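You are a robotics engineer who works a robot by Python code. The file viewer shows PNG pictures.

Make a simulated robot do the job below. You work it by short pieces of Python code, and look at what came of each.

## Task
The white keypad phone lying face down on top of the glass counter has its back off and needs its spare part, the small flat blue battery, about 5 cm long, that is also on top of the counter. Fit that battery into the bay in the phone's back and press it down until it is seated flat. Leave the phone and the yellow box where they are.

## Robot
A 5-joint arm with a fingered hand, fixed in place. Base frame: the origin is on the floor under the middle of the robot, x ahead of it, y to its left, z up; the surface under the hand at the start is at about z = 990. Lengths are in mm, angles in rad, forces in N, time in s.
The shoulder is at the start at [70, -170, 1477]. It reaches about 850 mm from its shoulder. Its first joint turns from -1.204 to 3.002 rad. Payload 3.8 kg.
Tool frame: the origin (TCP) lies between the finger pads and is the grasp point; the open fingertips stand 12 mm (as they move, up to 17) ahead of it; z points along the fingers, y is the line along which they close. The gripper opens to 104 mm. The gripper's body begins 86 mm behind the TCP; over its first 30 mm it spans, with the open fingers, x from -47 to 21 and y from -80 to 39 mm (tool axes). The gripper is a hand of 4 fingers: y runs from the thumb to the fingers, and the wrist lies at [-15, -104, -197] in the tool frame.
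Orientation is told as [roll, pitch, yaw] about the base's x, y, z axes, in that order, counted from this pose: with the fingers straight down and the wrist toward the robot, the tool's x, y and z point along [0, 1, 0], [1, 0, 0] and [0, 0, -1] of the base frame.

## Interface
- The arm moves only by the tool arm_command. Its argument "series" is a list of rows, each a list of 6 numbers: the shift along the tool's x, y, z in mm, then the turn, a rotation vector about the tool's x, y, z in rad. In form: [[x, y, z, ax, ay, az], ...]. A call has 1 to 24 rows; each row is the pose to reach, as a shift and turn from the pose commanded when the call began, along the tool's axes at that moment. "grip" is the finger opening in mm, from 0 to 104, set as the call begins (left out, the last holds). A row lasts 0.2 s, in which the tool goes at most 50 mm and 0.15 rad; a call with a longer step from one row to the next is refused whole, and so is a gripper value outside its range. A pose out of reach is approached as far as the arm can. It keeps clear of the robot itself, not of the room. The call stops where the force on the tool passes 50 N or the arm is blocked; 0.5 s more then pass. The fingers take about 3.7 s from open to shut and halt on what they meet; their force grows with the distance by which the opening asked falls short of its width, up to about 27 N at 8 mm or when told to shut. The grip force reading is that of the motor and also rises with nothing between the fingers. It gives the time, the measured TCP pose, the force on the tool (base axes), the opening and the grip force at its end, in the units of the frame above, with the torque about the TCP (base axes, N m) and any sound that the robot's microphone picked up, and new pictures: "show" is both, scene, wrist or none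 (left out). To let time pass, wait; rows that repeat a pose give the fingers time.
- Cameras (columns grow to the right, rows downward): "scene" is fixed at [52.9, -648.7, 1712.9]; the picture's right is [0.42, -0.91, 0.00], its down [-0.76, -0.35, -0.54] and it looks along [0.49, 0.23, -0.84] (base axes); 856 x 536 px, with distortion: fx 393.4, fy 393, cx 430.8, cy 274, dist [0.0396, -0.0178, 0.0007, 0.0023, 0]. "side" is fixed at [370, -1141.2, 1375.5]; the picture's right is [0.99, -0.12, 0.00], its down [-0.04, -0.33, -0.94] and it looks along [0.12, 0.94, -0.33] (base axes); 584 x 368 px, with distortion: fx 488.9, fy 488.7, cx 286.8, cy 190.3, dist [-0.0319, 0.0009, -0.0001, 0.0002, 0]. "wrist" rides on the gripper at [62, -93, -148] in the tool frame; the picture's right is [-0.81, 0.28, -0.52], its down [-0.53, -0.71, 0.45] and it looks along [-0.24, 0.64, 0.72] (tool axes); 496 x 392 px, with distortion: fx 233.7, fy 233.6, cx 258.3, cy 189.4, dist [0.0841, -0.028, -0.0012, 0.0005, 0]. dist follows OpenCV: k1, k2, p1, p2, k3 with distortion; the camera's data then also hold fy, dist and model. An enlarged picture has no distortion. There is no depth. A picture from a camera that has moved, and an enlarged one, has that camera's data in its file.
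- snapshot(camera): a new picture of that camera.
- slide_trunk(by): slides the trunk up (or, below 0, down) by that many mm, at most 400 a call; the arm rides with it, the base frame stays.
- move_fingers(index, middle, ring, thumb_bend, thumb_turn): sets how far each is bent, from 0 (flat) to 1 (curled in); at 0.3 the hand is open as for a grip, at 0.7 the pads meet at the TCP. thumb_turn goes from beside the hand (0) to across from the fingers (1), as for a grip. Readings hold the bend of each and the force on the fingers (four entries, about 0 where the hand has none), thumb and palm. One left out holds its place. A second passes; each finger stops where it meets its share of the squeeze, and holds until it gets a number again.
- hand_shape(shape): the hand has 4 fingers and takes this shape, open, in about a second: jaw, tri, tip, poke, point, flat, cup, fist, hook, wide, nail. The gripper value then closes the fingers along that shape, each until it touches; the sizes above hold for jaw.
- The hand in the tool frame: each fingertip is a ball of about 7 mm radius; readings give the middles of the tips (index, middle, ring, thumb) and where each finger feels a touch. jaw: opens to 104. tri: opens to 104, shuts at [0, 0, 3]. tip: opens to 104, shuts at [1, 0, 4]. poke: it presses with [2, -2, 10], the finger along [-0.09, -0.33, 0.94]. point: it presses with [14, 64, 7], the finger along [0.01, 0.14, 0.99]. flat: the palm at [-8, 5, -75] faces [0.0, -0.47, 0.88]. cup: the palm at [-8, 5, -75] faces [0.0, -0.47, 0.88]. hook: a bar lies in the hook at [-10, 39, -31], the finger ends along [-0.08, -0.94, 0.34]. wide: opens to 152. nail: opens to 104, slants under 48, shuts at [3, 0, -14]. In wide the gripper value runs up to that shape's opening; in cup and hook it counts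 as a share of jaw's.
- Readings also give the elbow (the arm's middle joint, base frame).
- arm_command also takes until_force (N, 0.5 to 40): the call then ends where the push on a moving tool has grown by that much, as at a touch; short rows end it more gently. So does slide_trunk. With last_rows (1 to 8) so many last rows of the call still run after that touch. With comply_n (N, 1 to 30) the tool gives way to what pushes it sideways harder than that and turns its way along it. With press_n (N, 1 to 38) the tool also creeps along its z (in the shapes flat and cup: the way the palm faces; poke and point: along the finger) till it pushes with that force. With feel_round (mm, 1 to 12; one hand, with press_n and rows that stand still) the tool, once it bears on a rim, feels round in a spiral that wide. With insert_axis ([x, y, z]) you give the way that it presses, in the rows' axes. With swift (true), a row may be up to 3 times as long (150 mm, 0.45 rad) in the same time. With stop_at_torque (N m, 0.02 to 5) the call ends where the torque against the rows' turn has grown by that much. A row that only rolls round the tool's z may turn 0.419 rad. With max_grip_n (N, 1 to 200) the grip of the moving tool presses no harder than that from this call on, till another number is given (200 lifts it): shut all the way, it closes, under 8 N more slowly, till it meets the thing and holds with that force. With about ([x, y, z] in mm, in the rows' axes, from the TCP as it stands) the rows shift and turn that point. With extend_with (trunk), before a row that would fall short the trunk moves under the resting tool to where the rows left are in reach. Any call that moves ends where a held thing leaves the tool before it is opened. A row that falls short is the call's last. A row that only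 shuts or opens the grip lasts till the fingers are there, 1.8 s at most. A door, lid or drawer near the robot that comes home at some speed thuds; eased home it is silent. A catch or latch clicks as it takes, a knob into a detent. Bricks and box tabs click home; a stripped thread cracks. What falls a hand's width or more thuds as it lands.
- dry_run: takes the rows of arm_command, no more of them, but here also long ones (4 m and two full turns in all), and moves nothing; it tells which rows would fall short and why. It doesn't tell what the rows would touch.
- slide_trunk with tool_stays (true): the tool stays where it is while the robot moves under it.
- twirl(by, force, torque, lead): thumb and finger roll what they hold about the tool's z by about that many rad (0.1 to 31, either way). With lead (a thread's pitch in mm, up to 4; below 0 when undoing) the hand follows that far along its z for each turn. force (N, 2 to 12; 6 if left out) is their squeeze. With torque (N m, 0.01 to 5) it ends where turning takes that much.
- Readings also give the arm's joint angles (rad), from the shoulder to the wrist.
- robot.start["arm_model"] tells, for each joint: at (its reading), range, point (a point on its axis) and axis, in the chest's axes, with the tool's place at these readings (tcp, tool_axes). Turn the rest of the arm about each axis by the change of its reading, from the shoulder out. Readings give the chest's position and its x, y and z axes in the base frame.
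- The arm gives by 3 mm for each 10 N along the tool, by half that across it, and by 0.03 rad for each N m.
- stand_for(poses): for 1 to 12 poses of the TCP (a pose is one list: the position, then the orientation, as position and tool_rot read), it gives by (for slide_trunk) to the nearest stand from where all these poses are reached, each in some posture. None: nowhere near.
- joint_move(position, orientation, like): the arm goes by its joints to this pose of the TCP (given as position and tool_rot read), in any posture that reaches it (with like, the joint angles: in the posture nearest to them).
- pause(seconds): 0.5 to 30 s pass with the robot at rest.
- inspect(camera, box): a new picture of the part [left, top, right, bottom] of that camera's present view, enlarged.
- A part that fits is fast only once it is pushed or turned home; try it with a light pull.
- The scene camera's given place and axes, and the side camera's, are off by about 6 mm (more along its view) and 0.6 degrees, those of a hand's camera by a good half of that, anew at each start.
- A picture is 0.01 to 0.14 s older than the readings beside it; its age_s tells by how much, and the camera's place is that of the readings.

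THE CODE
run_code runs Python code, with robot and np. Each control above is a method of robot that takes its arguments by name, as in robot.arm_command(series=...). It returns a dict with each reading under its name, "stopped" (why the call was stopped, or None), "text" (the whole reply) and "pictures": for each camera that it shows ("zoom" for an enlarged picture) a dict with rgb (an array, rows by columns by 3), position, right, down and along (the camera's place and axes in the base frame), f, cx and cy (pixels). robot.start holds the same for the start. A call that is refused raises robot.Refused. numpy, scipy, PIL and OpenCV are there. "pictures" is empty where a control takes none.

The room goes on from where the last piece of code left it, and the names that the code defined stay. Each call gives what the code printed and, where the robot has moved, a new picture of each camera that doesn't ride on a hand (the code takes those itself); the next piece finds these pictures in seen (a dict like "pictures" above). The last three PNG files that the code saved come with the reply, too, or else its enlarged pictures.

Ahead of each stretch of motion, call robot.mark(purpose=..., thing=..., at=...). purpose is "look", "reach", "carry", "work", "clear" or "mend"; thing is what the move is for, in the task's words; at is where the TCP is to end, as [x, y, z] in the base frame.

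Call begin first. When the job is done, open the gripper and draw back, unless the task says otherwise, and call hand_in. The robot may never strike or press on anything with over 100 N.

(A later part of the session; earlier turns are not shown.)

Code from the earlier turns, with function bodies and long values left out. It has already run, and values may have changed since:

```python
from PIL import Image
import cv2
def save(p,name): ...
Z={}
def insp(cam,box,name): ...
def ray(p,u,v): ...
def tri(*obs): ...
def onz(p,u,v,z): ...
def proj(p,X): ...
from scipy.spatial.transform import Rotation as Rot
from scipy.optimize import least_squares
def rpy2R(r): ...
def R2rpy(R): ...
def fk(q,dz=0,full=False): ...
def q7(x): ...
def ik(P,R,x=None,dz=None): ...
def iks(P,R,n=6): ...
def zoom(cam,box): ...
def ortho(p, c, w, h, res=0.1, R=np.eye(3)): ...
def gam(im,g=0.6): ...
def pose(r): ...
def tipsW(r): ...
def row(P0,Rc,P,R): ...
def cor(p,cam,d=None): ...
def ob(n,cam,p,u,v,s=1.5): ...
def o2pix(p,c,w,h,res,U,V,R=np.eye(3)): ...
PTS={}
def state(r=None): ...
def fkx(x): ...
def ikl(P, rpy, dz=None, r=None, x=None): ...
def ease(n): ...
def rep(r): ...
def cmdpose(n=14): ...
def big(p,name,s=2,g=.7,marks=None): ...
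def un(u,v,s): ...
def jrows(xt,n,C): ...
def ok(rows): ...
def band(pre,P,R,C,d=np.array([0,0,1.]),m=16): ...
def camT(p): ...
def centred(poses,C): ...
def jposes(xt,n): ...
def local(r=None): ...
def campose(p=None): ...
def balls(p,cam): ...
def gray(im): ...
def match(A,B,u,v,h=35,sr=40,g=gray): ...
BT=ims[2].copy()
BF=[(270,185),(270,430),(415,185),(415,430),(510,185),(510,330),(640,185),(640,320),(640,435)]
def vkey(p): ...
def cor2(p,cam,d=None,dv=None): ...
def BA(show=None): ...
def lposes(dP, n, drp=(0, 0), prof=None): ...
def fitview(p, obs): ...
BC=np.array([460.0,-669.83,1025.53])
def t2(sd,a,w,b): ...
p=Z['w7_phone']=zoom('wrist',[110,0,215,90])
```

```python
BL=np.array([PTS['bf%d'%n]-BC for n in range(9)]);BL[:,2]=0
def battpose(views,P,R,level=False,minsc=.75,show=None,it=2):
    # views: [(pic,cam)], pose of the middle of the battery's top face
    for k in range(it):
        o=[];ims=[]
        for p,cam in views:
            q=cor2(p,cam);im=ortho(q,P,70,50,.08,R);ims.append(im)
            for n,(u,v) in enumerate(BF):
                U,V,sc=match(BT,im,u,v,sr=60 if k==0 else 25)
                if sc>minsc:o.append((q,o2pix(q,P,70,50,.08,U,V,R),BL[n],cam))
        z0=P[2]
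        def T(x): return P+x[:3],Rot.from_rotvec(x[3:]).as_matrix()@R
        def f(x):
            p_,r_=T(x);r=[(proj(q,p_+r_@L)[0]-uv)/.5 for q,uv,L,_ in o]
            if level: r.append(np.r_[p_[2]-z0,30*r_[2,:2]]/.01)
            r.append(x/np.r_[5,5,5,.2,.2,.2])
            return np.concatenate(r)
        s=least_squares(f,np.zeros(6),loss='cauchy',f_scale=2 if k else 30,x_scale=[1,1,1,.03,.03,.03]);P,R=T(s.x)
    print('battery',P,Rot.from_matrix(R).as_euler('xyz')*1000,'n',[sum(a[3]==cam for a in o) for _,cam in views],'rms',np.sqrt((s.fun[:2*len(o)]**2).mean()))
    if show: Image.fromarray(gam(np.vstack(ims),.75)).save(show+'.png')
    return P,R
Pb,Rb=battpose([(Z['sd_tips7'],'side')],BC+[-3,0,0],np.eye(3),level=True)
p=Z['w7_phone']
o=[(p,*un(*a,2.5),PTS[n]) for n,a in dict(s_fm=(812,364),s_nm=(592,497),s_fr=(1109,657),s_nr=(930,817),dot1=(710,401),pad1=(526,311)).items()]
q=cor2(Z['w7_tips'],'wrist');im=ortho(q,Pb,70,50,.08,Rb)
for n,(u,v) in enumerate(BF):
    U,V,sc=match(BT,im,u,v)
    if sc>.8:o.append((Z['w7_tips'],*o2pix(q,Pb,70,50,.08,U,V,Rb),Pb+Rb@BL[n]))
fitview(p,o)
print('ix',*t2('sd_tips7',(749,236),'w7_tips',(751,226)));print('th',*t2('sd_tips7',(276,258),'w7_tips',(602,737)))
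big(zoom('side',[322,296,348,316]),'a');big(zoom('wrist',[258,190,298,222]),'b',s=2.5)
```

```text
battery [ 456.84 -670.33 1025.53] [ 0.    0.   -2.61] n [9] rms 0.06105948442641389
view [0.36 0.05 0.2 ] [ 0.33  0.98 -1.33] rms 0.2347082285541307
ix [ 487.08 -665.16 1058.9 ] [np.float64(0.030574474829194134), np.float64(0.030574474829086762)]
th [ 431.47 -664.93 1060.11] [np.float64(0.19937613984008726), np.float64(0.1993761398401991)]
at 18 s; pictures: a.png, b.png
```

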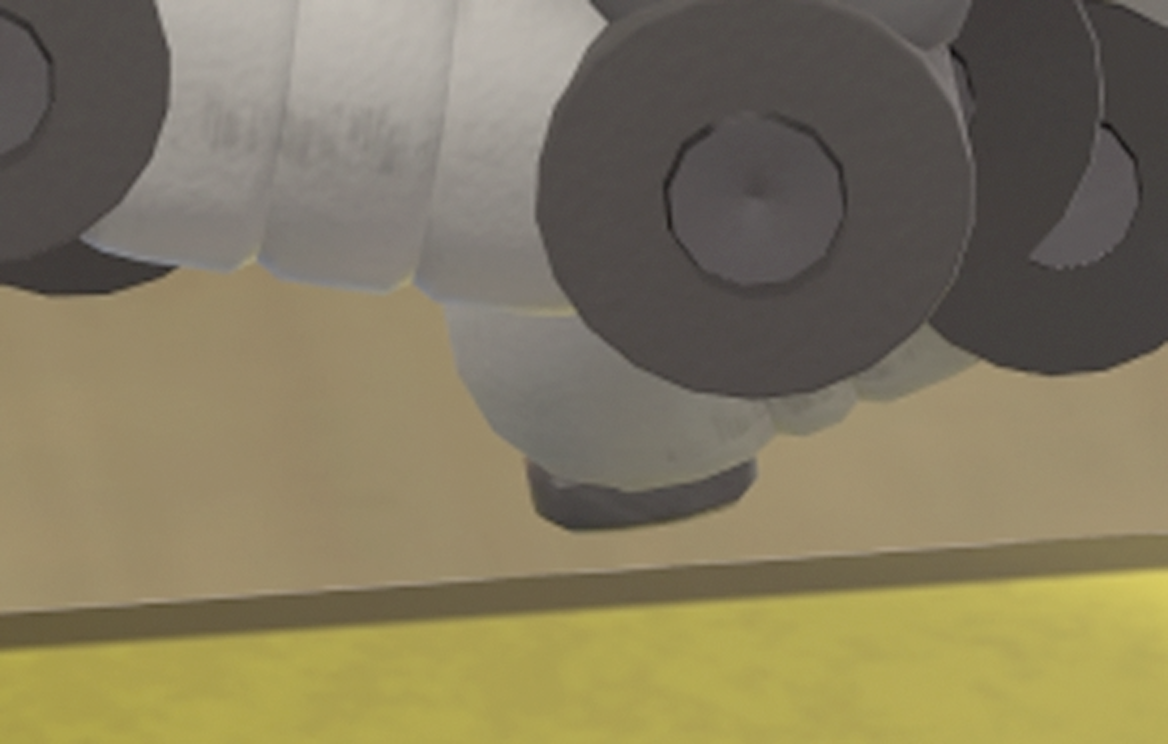

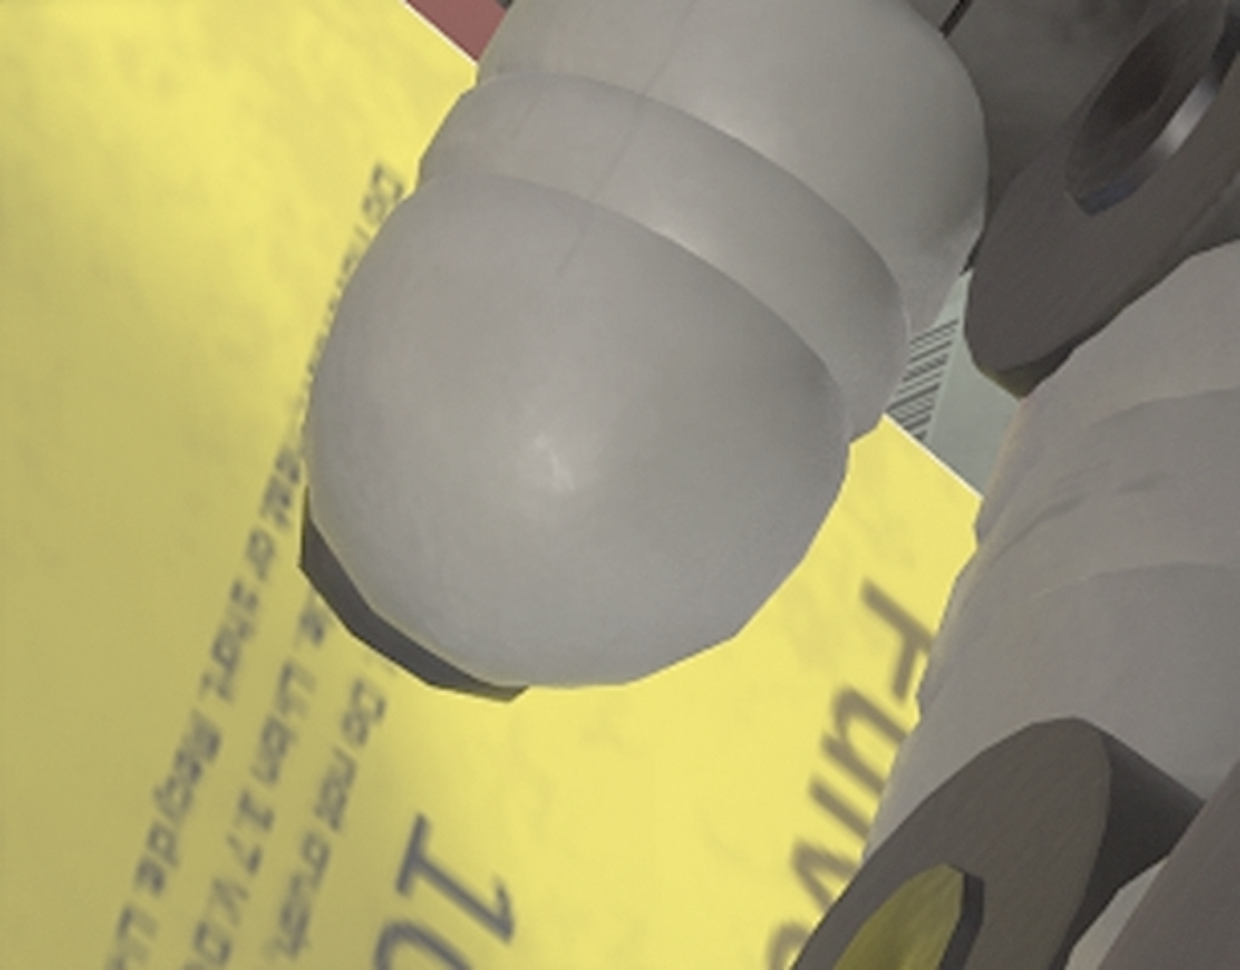

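```python
Pc,Rc=cmdpose();print('cmd',Pc,R2rpy(Rc)*1000)
ixw=np.array([487.08,-665.16,1058.9]);thw=np.array([431.47,-664.93,1060.11])
ixl=Rc.T@(ixw-Pc);thl=Rc.T@(thw-Pc)
rpy=[-.15,-.06,0];Rt=rpy2R(rpy)
mid=Rt@(ixl+thl)/2
Pt=np.array([457.0-mid[0],-668.9-mid[1],1027.9-(Rt@ixl)[2]])
xg,e=ikl(Pt,rpy);ddz=xg[5]-state()[5];print(Pt,xg,e,ddz,Pt+Rt@ixl,Pt+Rt@thl)
rows,ps=centred(jposes(xg,3),(Pc,Rc))
robot.mark(purpose='mend',thing='the small flat blue battery',at=[float(v) for v in Pt.round()])
r=rep(robot.arm_command(series=rows))
Pw,Rw=campose();print('cam pose',Pw,R2rpy(Rw)*1000)
print('to go',Pt-ps[-1][0])
if not any('out of reach' in k for k in r):
    rep(robot.slide_trunk(by=float(Pt[2]-ps[-1][0][2]),until_force=8))
Pw,Rw=campose();print('cam pose',Pw,R2rpy(Rw)*1000)
p=Z['sd_tips8']=zoom('side',[272,298,352,358]);big(p,'a')
p=Z['w8_tips']=zoom('wrist',[205,175,315,300]);big(p,'b',s=2.5)
```

```text
cmd [ 458.8  -668.24 1045.86] [-157.23    0.53    1.45]
[ 457.35 -671.99 1013.15] [  -0.9     1.86    1.07    0.37    1.77 -153.62] 3.2088205337937254e-13 -39.42062806832294 [ 484.79 -669.05 1027.9 ] [ 429.21 -668.75 1025.75]
[ 458.27 -669.55 1045.76] [-155.16  -17.33    0.97] [-7.5, 3.0] -2.2
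[ 457.67 -671.08 1047.93] [-152.21  -41.99    0.38] [-6.0, 4.875] -2.8
[ 457.35 -671.99 1050.13] [-150.  -60.   -0.] [-4.875, 5.625] -2.4
{'stopped': None, 'clock': 18.9, 'position': [458.3, -671.5, 1049.2], 'tool_rot': [-0.151, -0.062, 0.003], 'wrist_force': [-0.3, 0.1, 0.6], 'moment': [0.0, 0.02, -0.02], 'gripper_width': 41.2, 'grasp_force': 0.2, 'finger forces': [0.0, 0.0, 0.0, 0.1, 0.0, 0.1], 'fingertips': [[0.8, 27.1, -13.9], [-7.2, -3.2, -46.9], [-25.7, -7.2, -56.2], [1.5, -28.2, -14.4]], 'joint angles': [-0.895, 1.857, 0.0, 1.073, 0.0, 0.368, 1.761], 'chest position': [-4.8, -7.2, 1361.4]}
EXTRA {"joints allow a turn about the tool's z of": [0.0, 0.0]}
cam pose [ 457.84 -671.02 1050.31] [-149.69  -63.37    2.84]
to go [  0.    -0.   -36.98]
{'stopped': None, 'clock': 21.7, 'position': [456.9, -671.0, 1013.1], 'tool_rot': [-0.154, -0.064, 0.002], 'wrist_force': [0.2, -0.5, -0.5], 'moment': [0.0, 0.03, -0.03], 'gripper_width': 41.5, 'grasp_force': 0.0, 'finger forces': [0.2, 0.0, 0.0, 0.0, 0.0, 0.0], 'fingertips': [[0.8, 27.1, -13.9], [-7.2, -3.2, -46.9], [-25.7, -7.2, -56.2], [1.5, -28.2, -14.4]], 'joint angles': [-0.895, 1.854, 0.0, 1.075, 0.0, 0.367, 1.759], 'chest position': [-5.3, -7.1, 1325.3]}
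cam pose [ 457.42 -672.31 1013.19] [-150.65  -63.33    0.29]
at 22 s; pictures: scene, side, a.png, b.png
```

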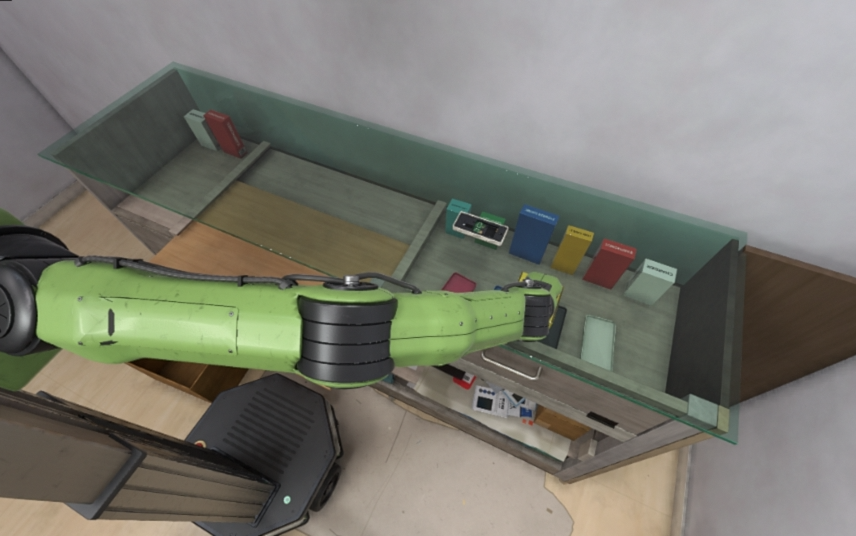

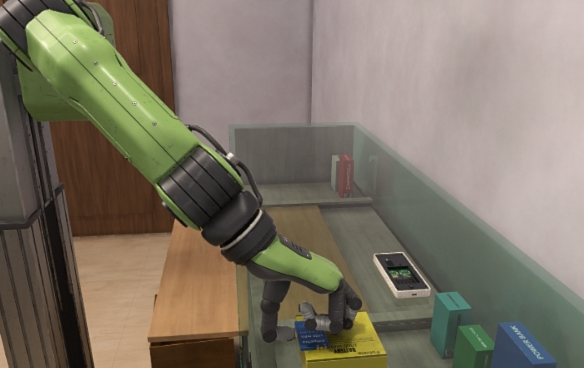

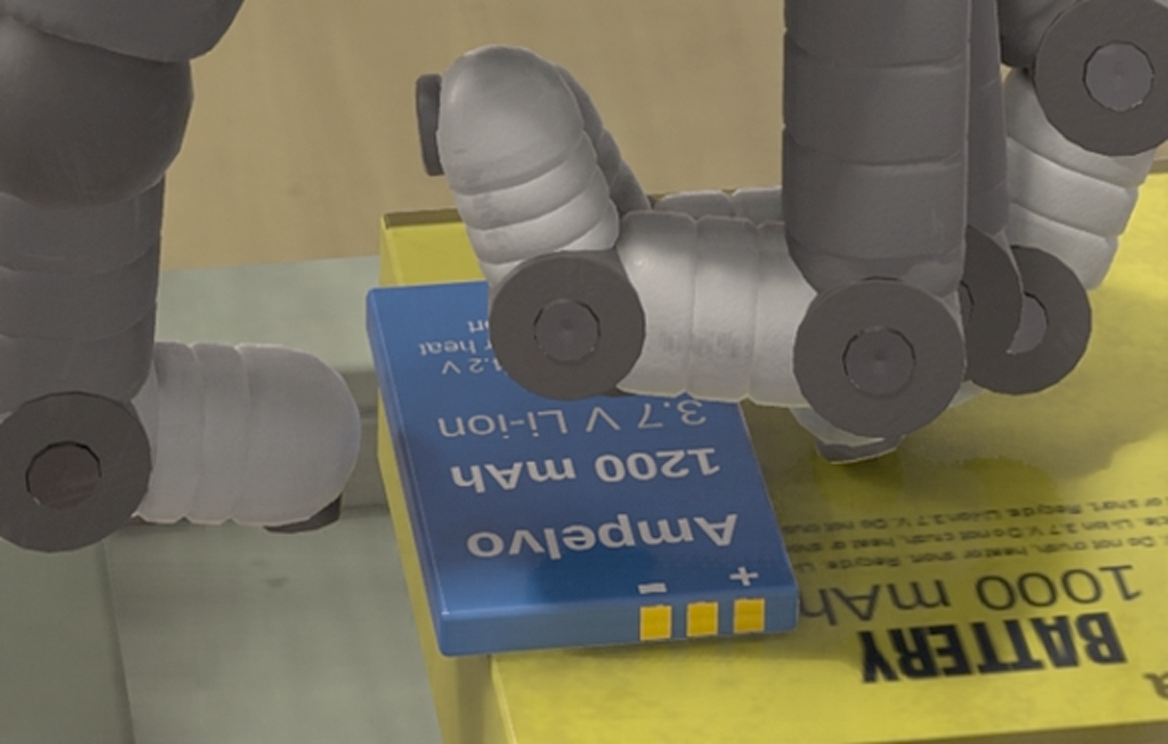

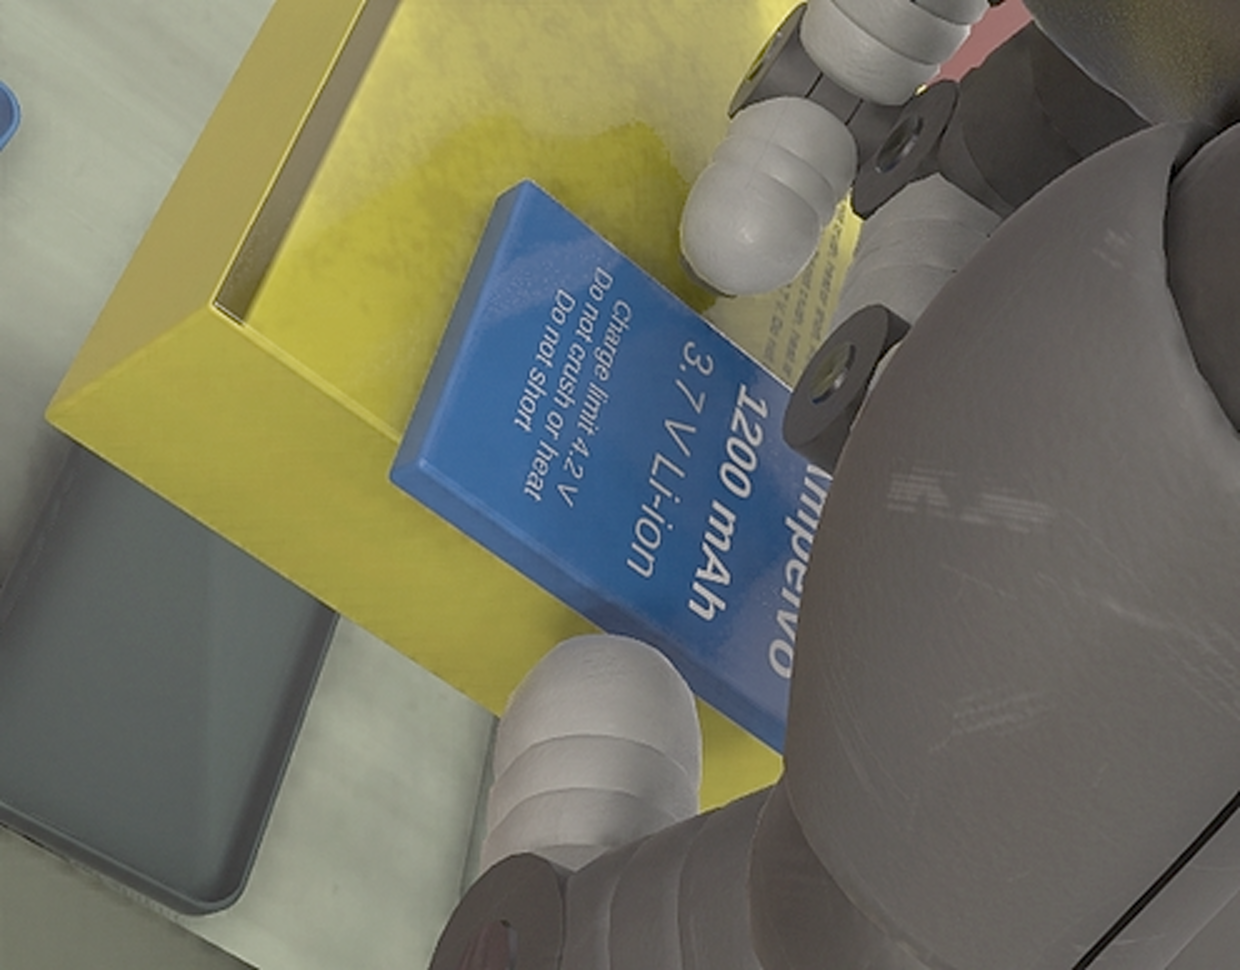

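```python
def battobs(p,Pb,Rb,minsc=.75):
    q=cor2(p,'wrist');im=ortho(q,Pb,70,50,.08,Rb);o=[]
    for n,(u,v) in enumerate(BF):
        U,V,sc=match(BT,im,u,v)
        if sc>minsc:o.append((p,*o2pix(q,Pb,70,50,.08,U,V,Rb),Pb+Rb@BL[n]))
    return o
o=battobs(Z['w8_tips'],Pb,Rb);print(len(o));fitview(Z['w8_tips'],o)
def carry(X,a,b):
    c,R=camT(cor2(a,'wrist'));c2,R2=camT(cor2(b,'wrist'));return c2+R2@R.T@(X-c)
print(carry(ixw,Z['w7_tips'],Z['w8_tips']),carry(thw,Z['w7_tips'],Z['w8_tips']))
print('th',*t2('sd_tips8',(276,433),'w8_tips',(602,734)))
Pc,Rc=cmdpose();print('cmd',Pc,R2rpy(Rc)*1000)
```

```text
7
view [ 0.06 -0.37 -0.44] [ 0.71  0.25 -1.14] rms 0.24057434275352704
[ 484.04 -668.94 1028.55] [ 428.47 -668.62 1026.26]
th [ 428.85 -668.51 1026.34] [np.float64(0.03769937058903573), np.float64(0.03769937058905243)]
cmd [ 457.16 -672.11 1013.18] [-150.43  -59.61   -0.5 ]
at 22 s; pictures: scene, side
```

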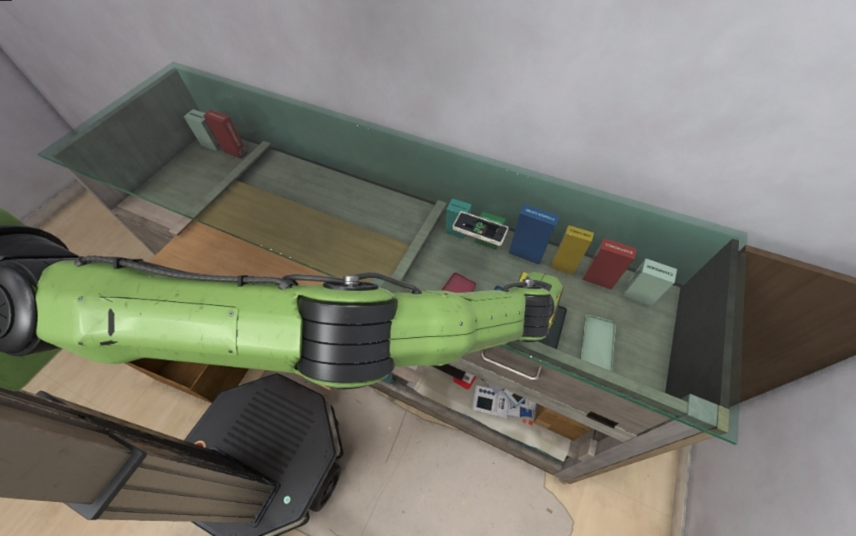

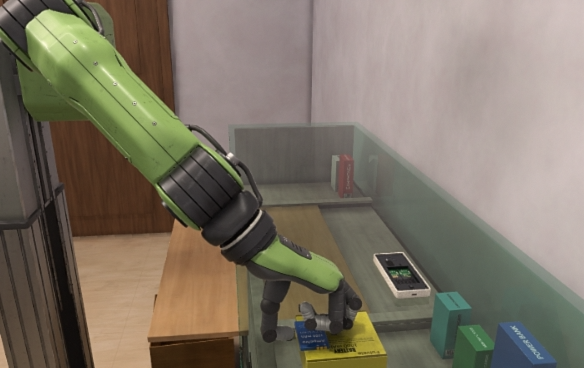

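```python
rep(robot.slide_trunk(by=-1.5))
rep(robot.arm_command(series=[[0]*6]*2,grip=0,max_grip_n=5))
p=Z['sd_tips9']=zoom('side',[272,298,352,358]);big(p,'a')
p=Z['w9_tips']=zoom('wrist',[205,175,315,300]);big(p,'b',s=2.5)
```

```text
{'stopped': None, 'clock': 22.2, 'position': [456.9, -670.7, 1012.7], 'tool_rot': [-0.155, -0.064, -0.001], 'wrist_force': [0.0, -2.1, 2.1], 'moment': [0.02, -0.02, -0.03], 'gripper_width': 41.6, 'grasp_force': 0.1, 'finger forces': [2.0, 0.0, 0.1, 0.0, 0.0, 0.0], 'fingertips': [[0.8, 27.1, -13.9], [-7.2, -3.2, -46.9], [-25.7, -7.2, -56.2], [1.5, -28.2, -14.4]], 'joint angles': [-0.895, 1.854, 0.0, 1.079, 0.0, 0.36, 1.759], 'chest position': [-5.5, -7.1, 1325.5]}
EXTRA {'touch': [[6.3, 23.6, -7.2], None, None, None]}
{'stopped': None, 'clock': 23.7, 'position': [457.2, -670.9, 1012.7], 'tool_rot': [-0.154, -0.064, -0.001], 'wrist_force': [1.0, -0.3, 3.6], 'moment': [0.03, -0.07, 0.04], 'gripper_width': 28.9, 'grasp_force': 5.1, 'finger forces': [6.7, 0.0, 0.0, 0.0, 4.3, 0.1], 'fingertips': [[1.2, 20.6, -14.5], [-8.2, -2.6, -52.7], [-25.4, -7.3, -60.9], [1.8, -21.9, -14.9]], 'joint angles': [-0.895, 1.854, 0.0, 1.079, 0.0, 0.36, 1.759], 'chest position': [-5.4, -6.7, 1325.5]}
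EXTRA {'mean force': [1.06, -0.24, 3.09], 'touch': [[2.0, 16.5, -9.0], None, None, [2.1, -17.1, -13.8]], "joints allow a turn about the tool's z of": [0.0, 0.0]}
at 24 s; pictures: scene, side, a.png, b.png
```

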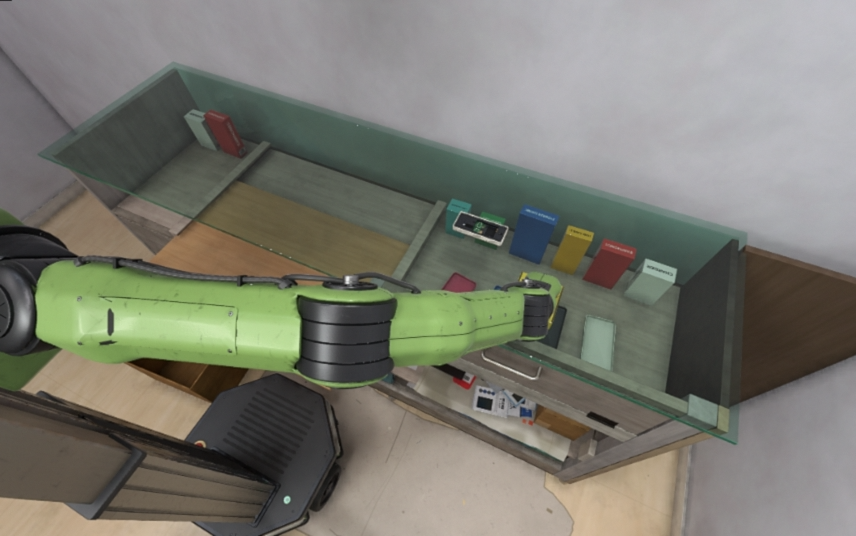

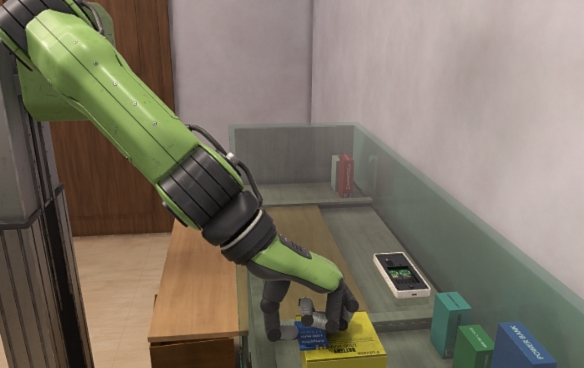

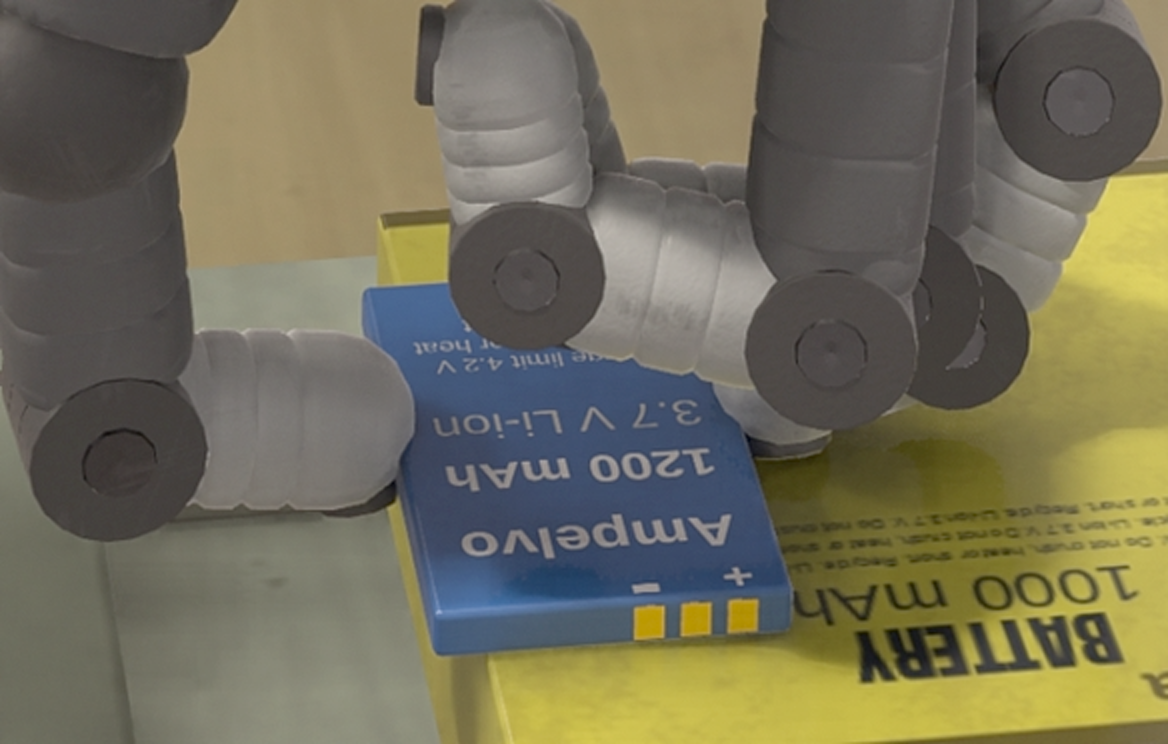

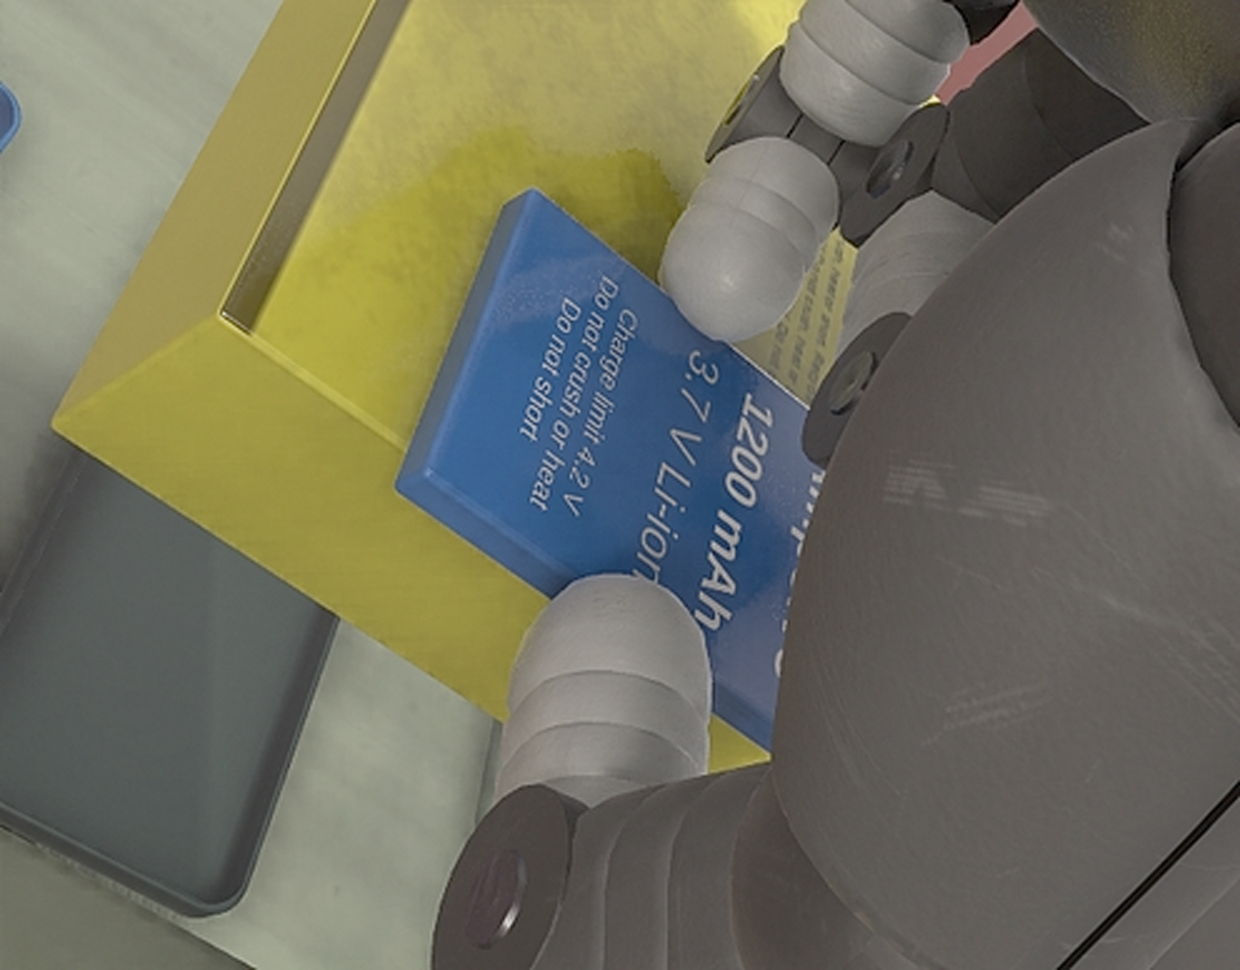

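```python
robot.mark(purpose='carry',thing='the small flat blue battery',at=[626,-510,1000])
rep(robot.slide_trunk(by=12.))
p=Z['sd_tips10']=zoom('side',[272,290,352,355]);big(p,'a')
p=Z['w10_tips']=zoom('wrist',[205,175,315,300]);big(p,'b',s=2.5)
```

```text
{'stopped': None, 'clock': 24.6, 'position': [456.3, -671.9, 1023.6], 'tool_rot': [-0.153, -0.066, 0.003], 'wrist_force': [-0.4, 0.2, -0.2], 'moment': [0.01, 0.02, -0.03], 'gripper_width': 27.2, 'grasp_force': 2.9, 'finger forces': [3.1, 0.1, 0.0, 0.1, 3.1, 0.1], 'fingertips': [[1.4, 20.9, -12.9], [-8.3, -3.5, -55.4], [-24.8, -4.0, -63.6], [1.8, -21.9, -14.9]], 'joint angles': [-0.897, 1.854, 0.0, 1.079, 0.0, 0.363, 1.759], 'chest position': [-4.3, -8.2, 1335.4]}
EXTRA {'touch': [[-1.3, 16.3, -8.2], None, None, [2.3, -15.5, -12.8]]}
at 25 s; pictures: scene, side, a.png, b.png
```

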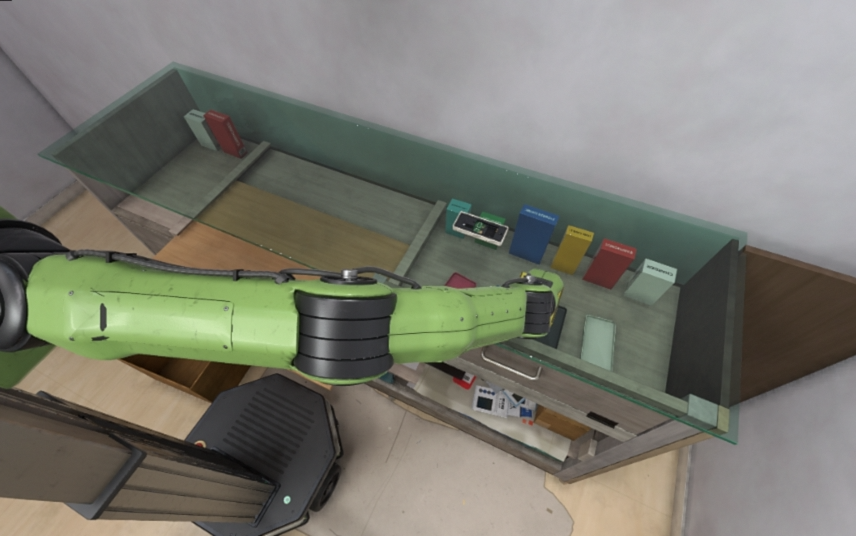

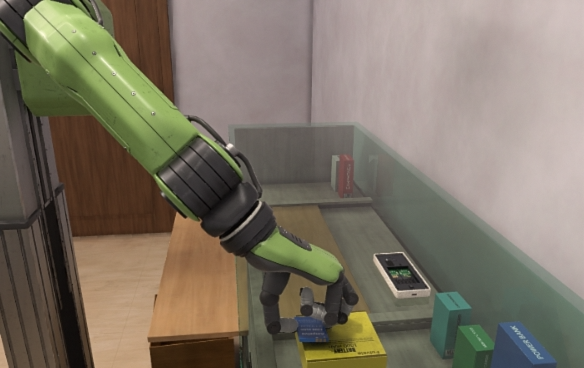

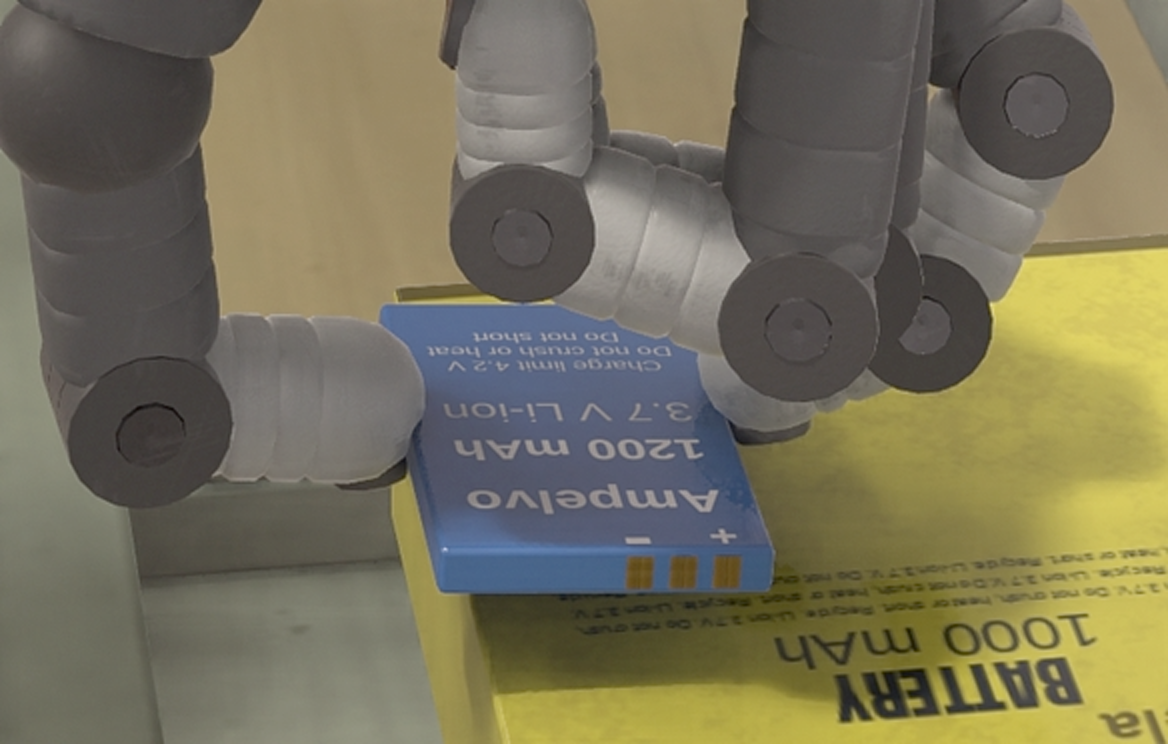

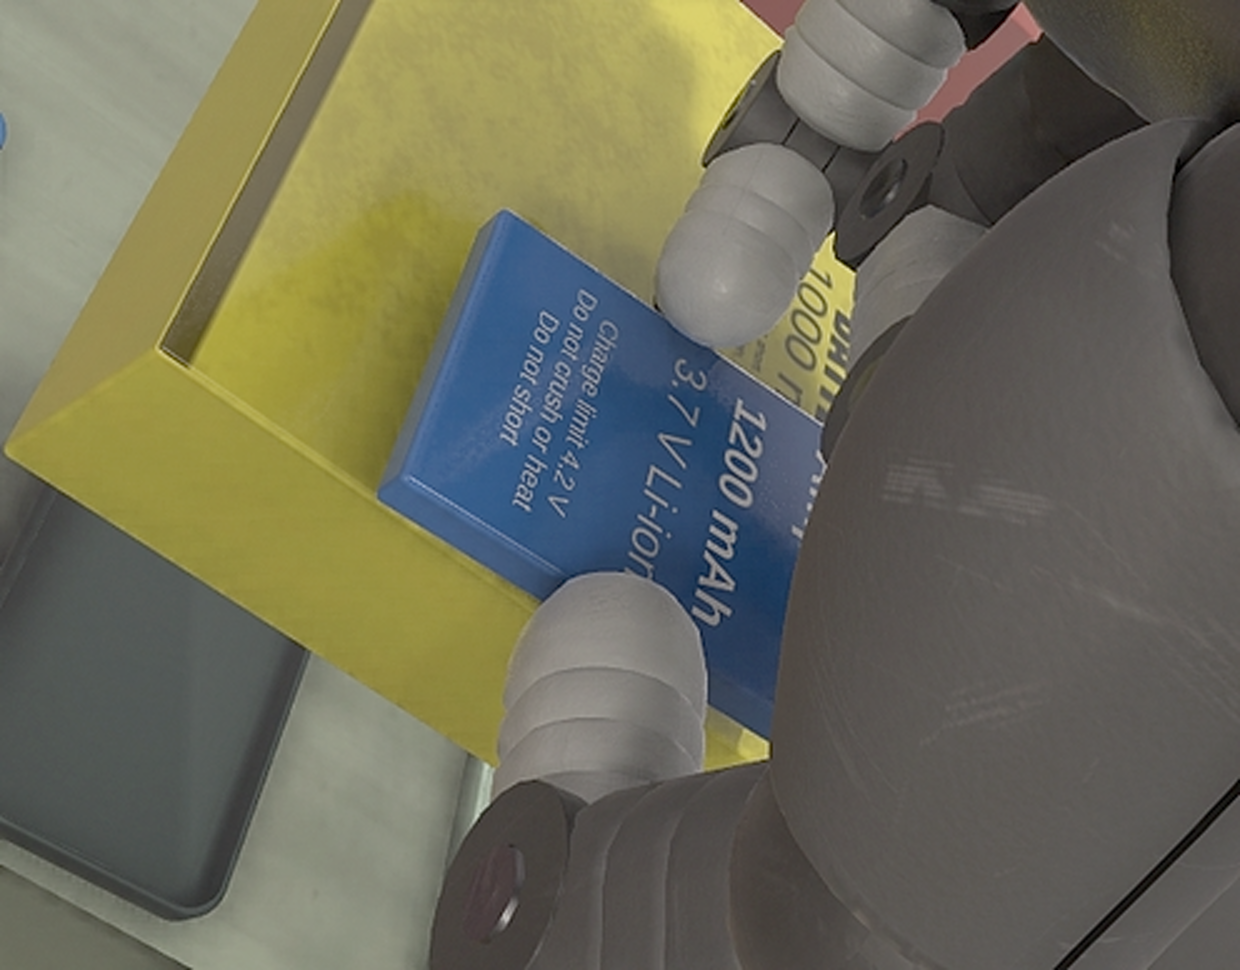

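```python
SCR=['s_fl','s_fm','s_fr','s_nl','s_nm','s_nr']
yy,xx=np.mgrid[-22:23,-22:23];DISC=cv2.GaussianBlur(((xx**2+yy**2)>14**2).astype(np.float32),(0,0),2)
def screw(q,X,w=9):
    uv=proj(q,X)[0];h_,w_=q['rgb'].shape[:2]
    if not(12<uv[0]<w_-12 and 12<uv[1]<h_-12): return None
    im=ortho(q,X,w,w,.08).astype(np.float32).mean(2);im=np.minimum(im,np.median(im)*1.15)
    m=cv2.matchTemplate(im,DISC,cv2.TM_CCOEFF_NORMED);j,i=np.unravel_index(m.argmax(),m.shape)
    if m[j,i]<.75: return None
    return o2pix(q,X,w,w,.08,i+22,j+22)
def screwobs(p,cam='wrist'):
    o=[]
    for n in SCR:
        uv=screw(cor2(p,cam),PTS[n])
        if uv is not None:o.append((p,*uv,PTS[n]))
    return o
p=Z['w10_phone']=zoom('wrist',[110,0,225,95]);o=screwobs(p);print(len(o));fitview(p,o)
Pb1,Rb1=battpose([(Z['sd_tips10'],'side'),(Z['w10_tips'],'wrist')],Pb+[-1,-1,10],Rot.from_euler('xyz',[-.08,.04,0]).as_matrix(),show='a',it=3)
Pc,Rc=cmdpose();print('cmd',Pc,R2rpy(Rc)*1000)
cB=np.array([625.5,-511.4,1002.56])
ims=[ortho(cor2(Z[k],cam),cB,70,54,.08) for k,cam in (('sc_bay','scene'),('sd_bay','side'),('w1_bay','wrist'),('w2_phone','wrist'))]
Image.fromarray(gam(np.vstack([np.hstack(ims[:2]),np.hstack(ims[2:])]))).save('b.png')
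```

```text
4
view [-0.08  1.05 -0.56] [ 0.12 -0.93 -0.52] rms 0.4537549874512392
battery [ 456.28 -670.1  1033.88] [-112.88   60.77  -29.25] n [9, 6] rms 0.8007643511010234
cmd [ 456.91 -671.81 1023.44] [-150.38  -59.6    -0.5 ]
at 25 s; pictures: scene, side, a.png, b.png
```

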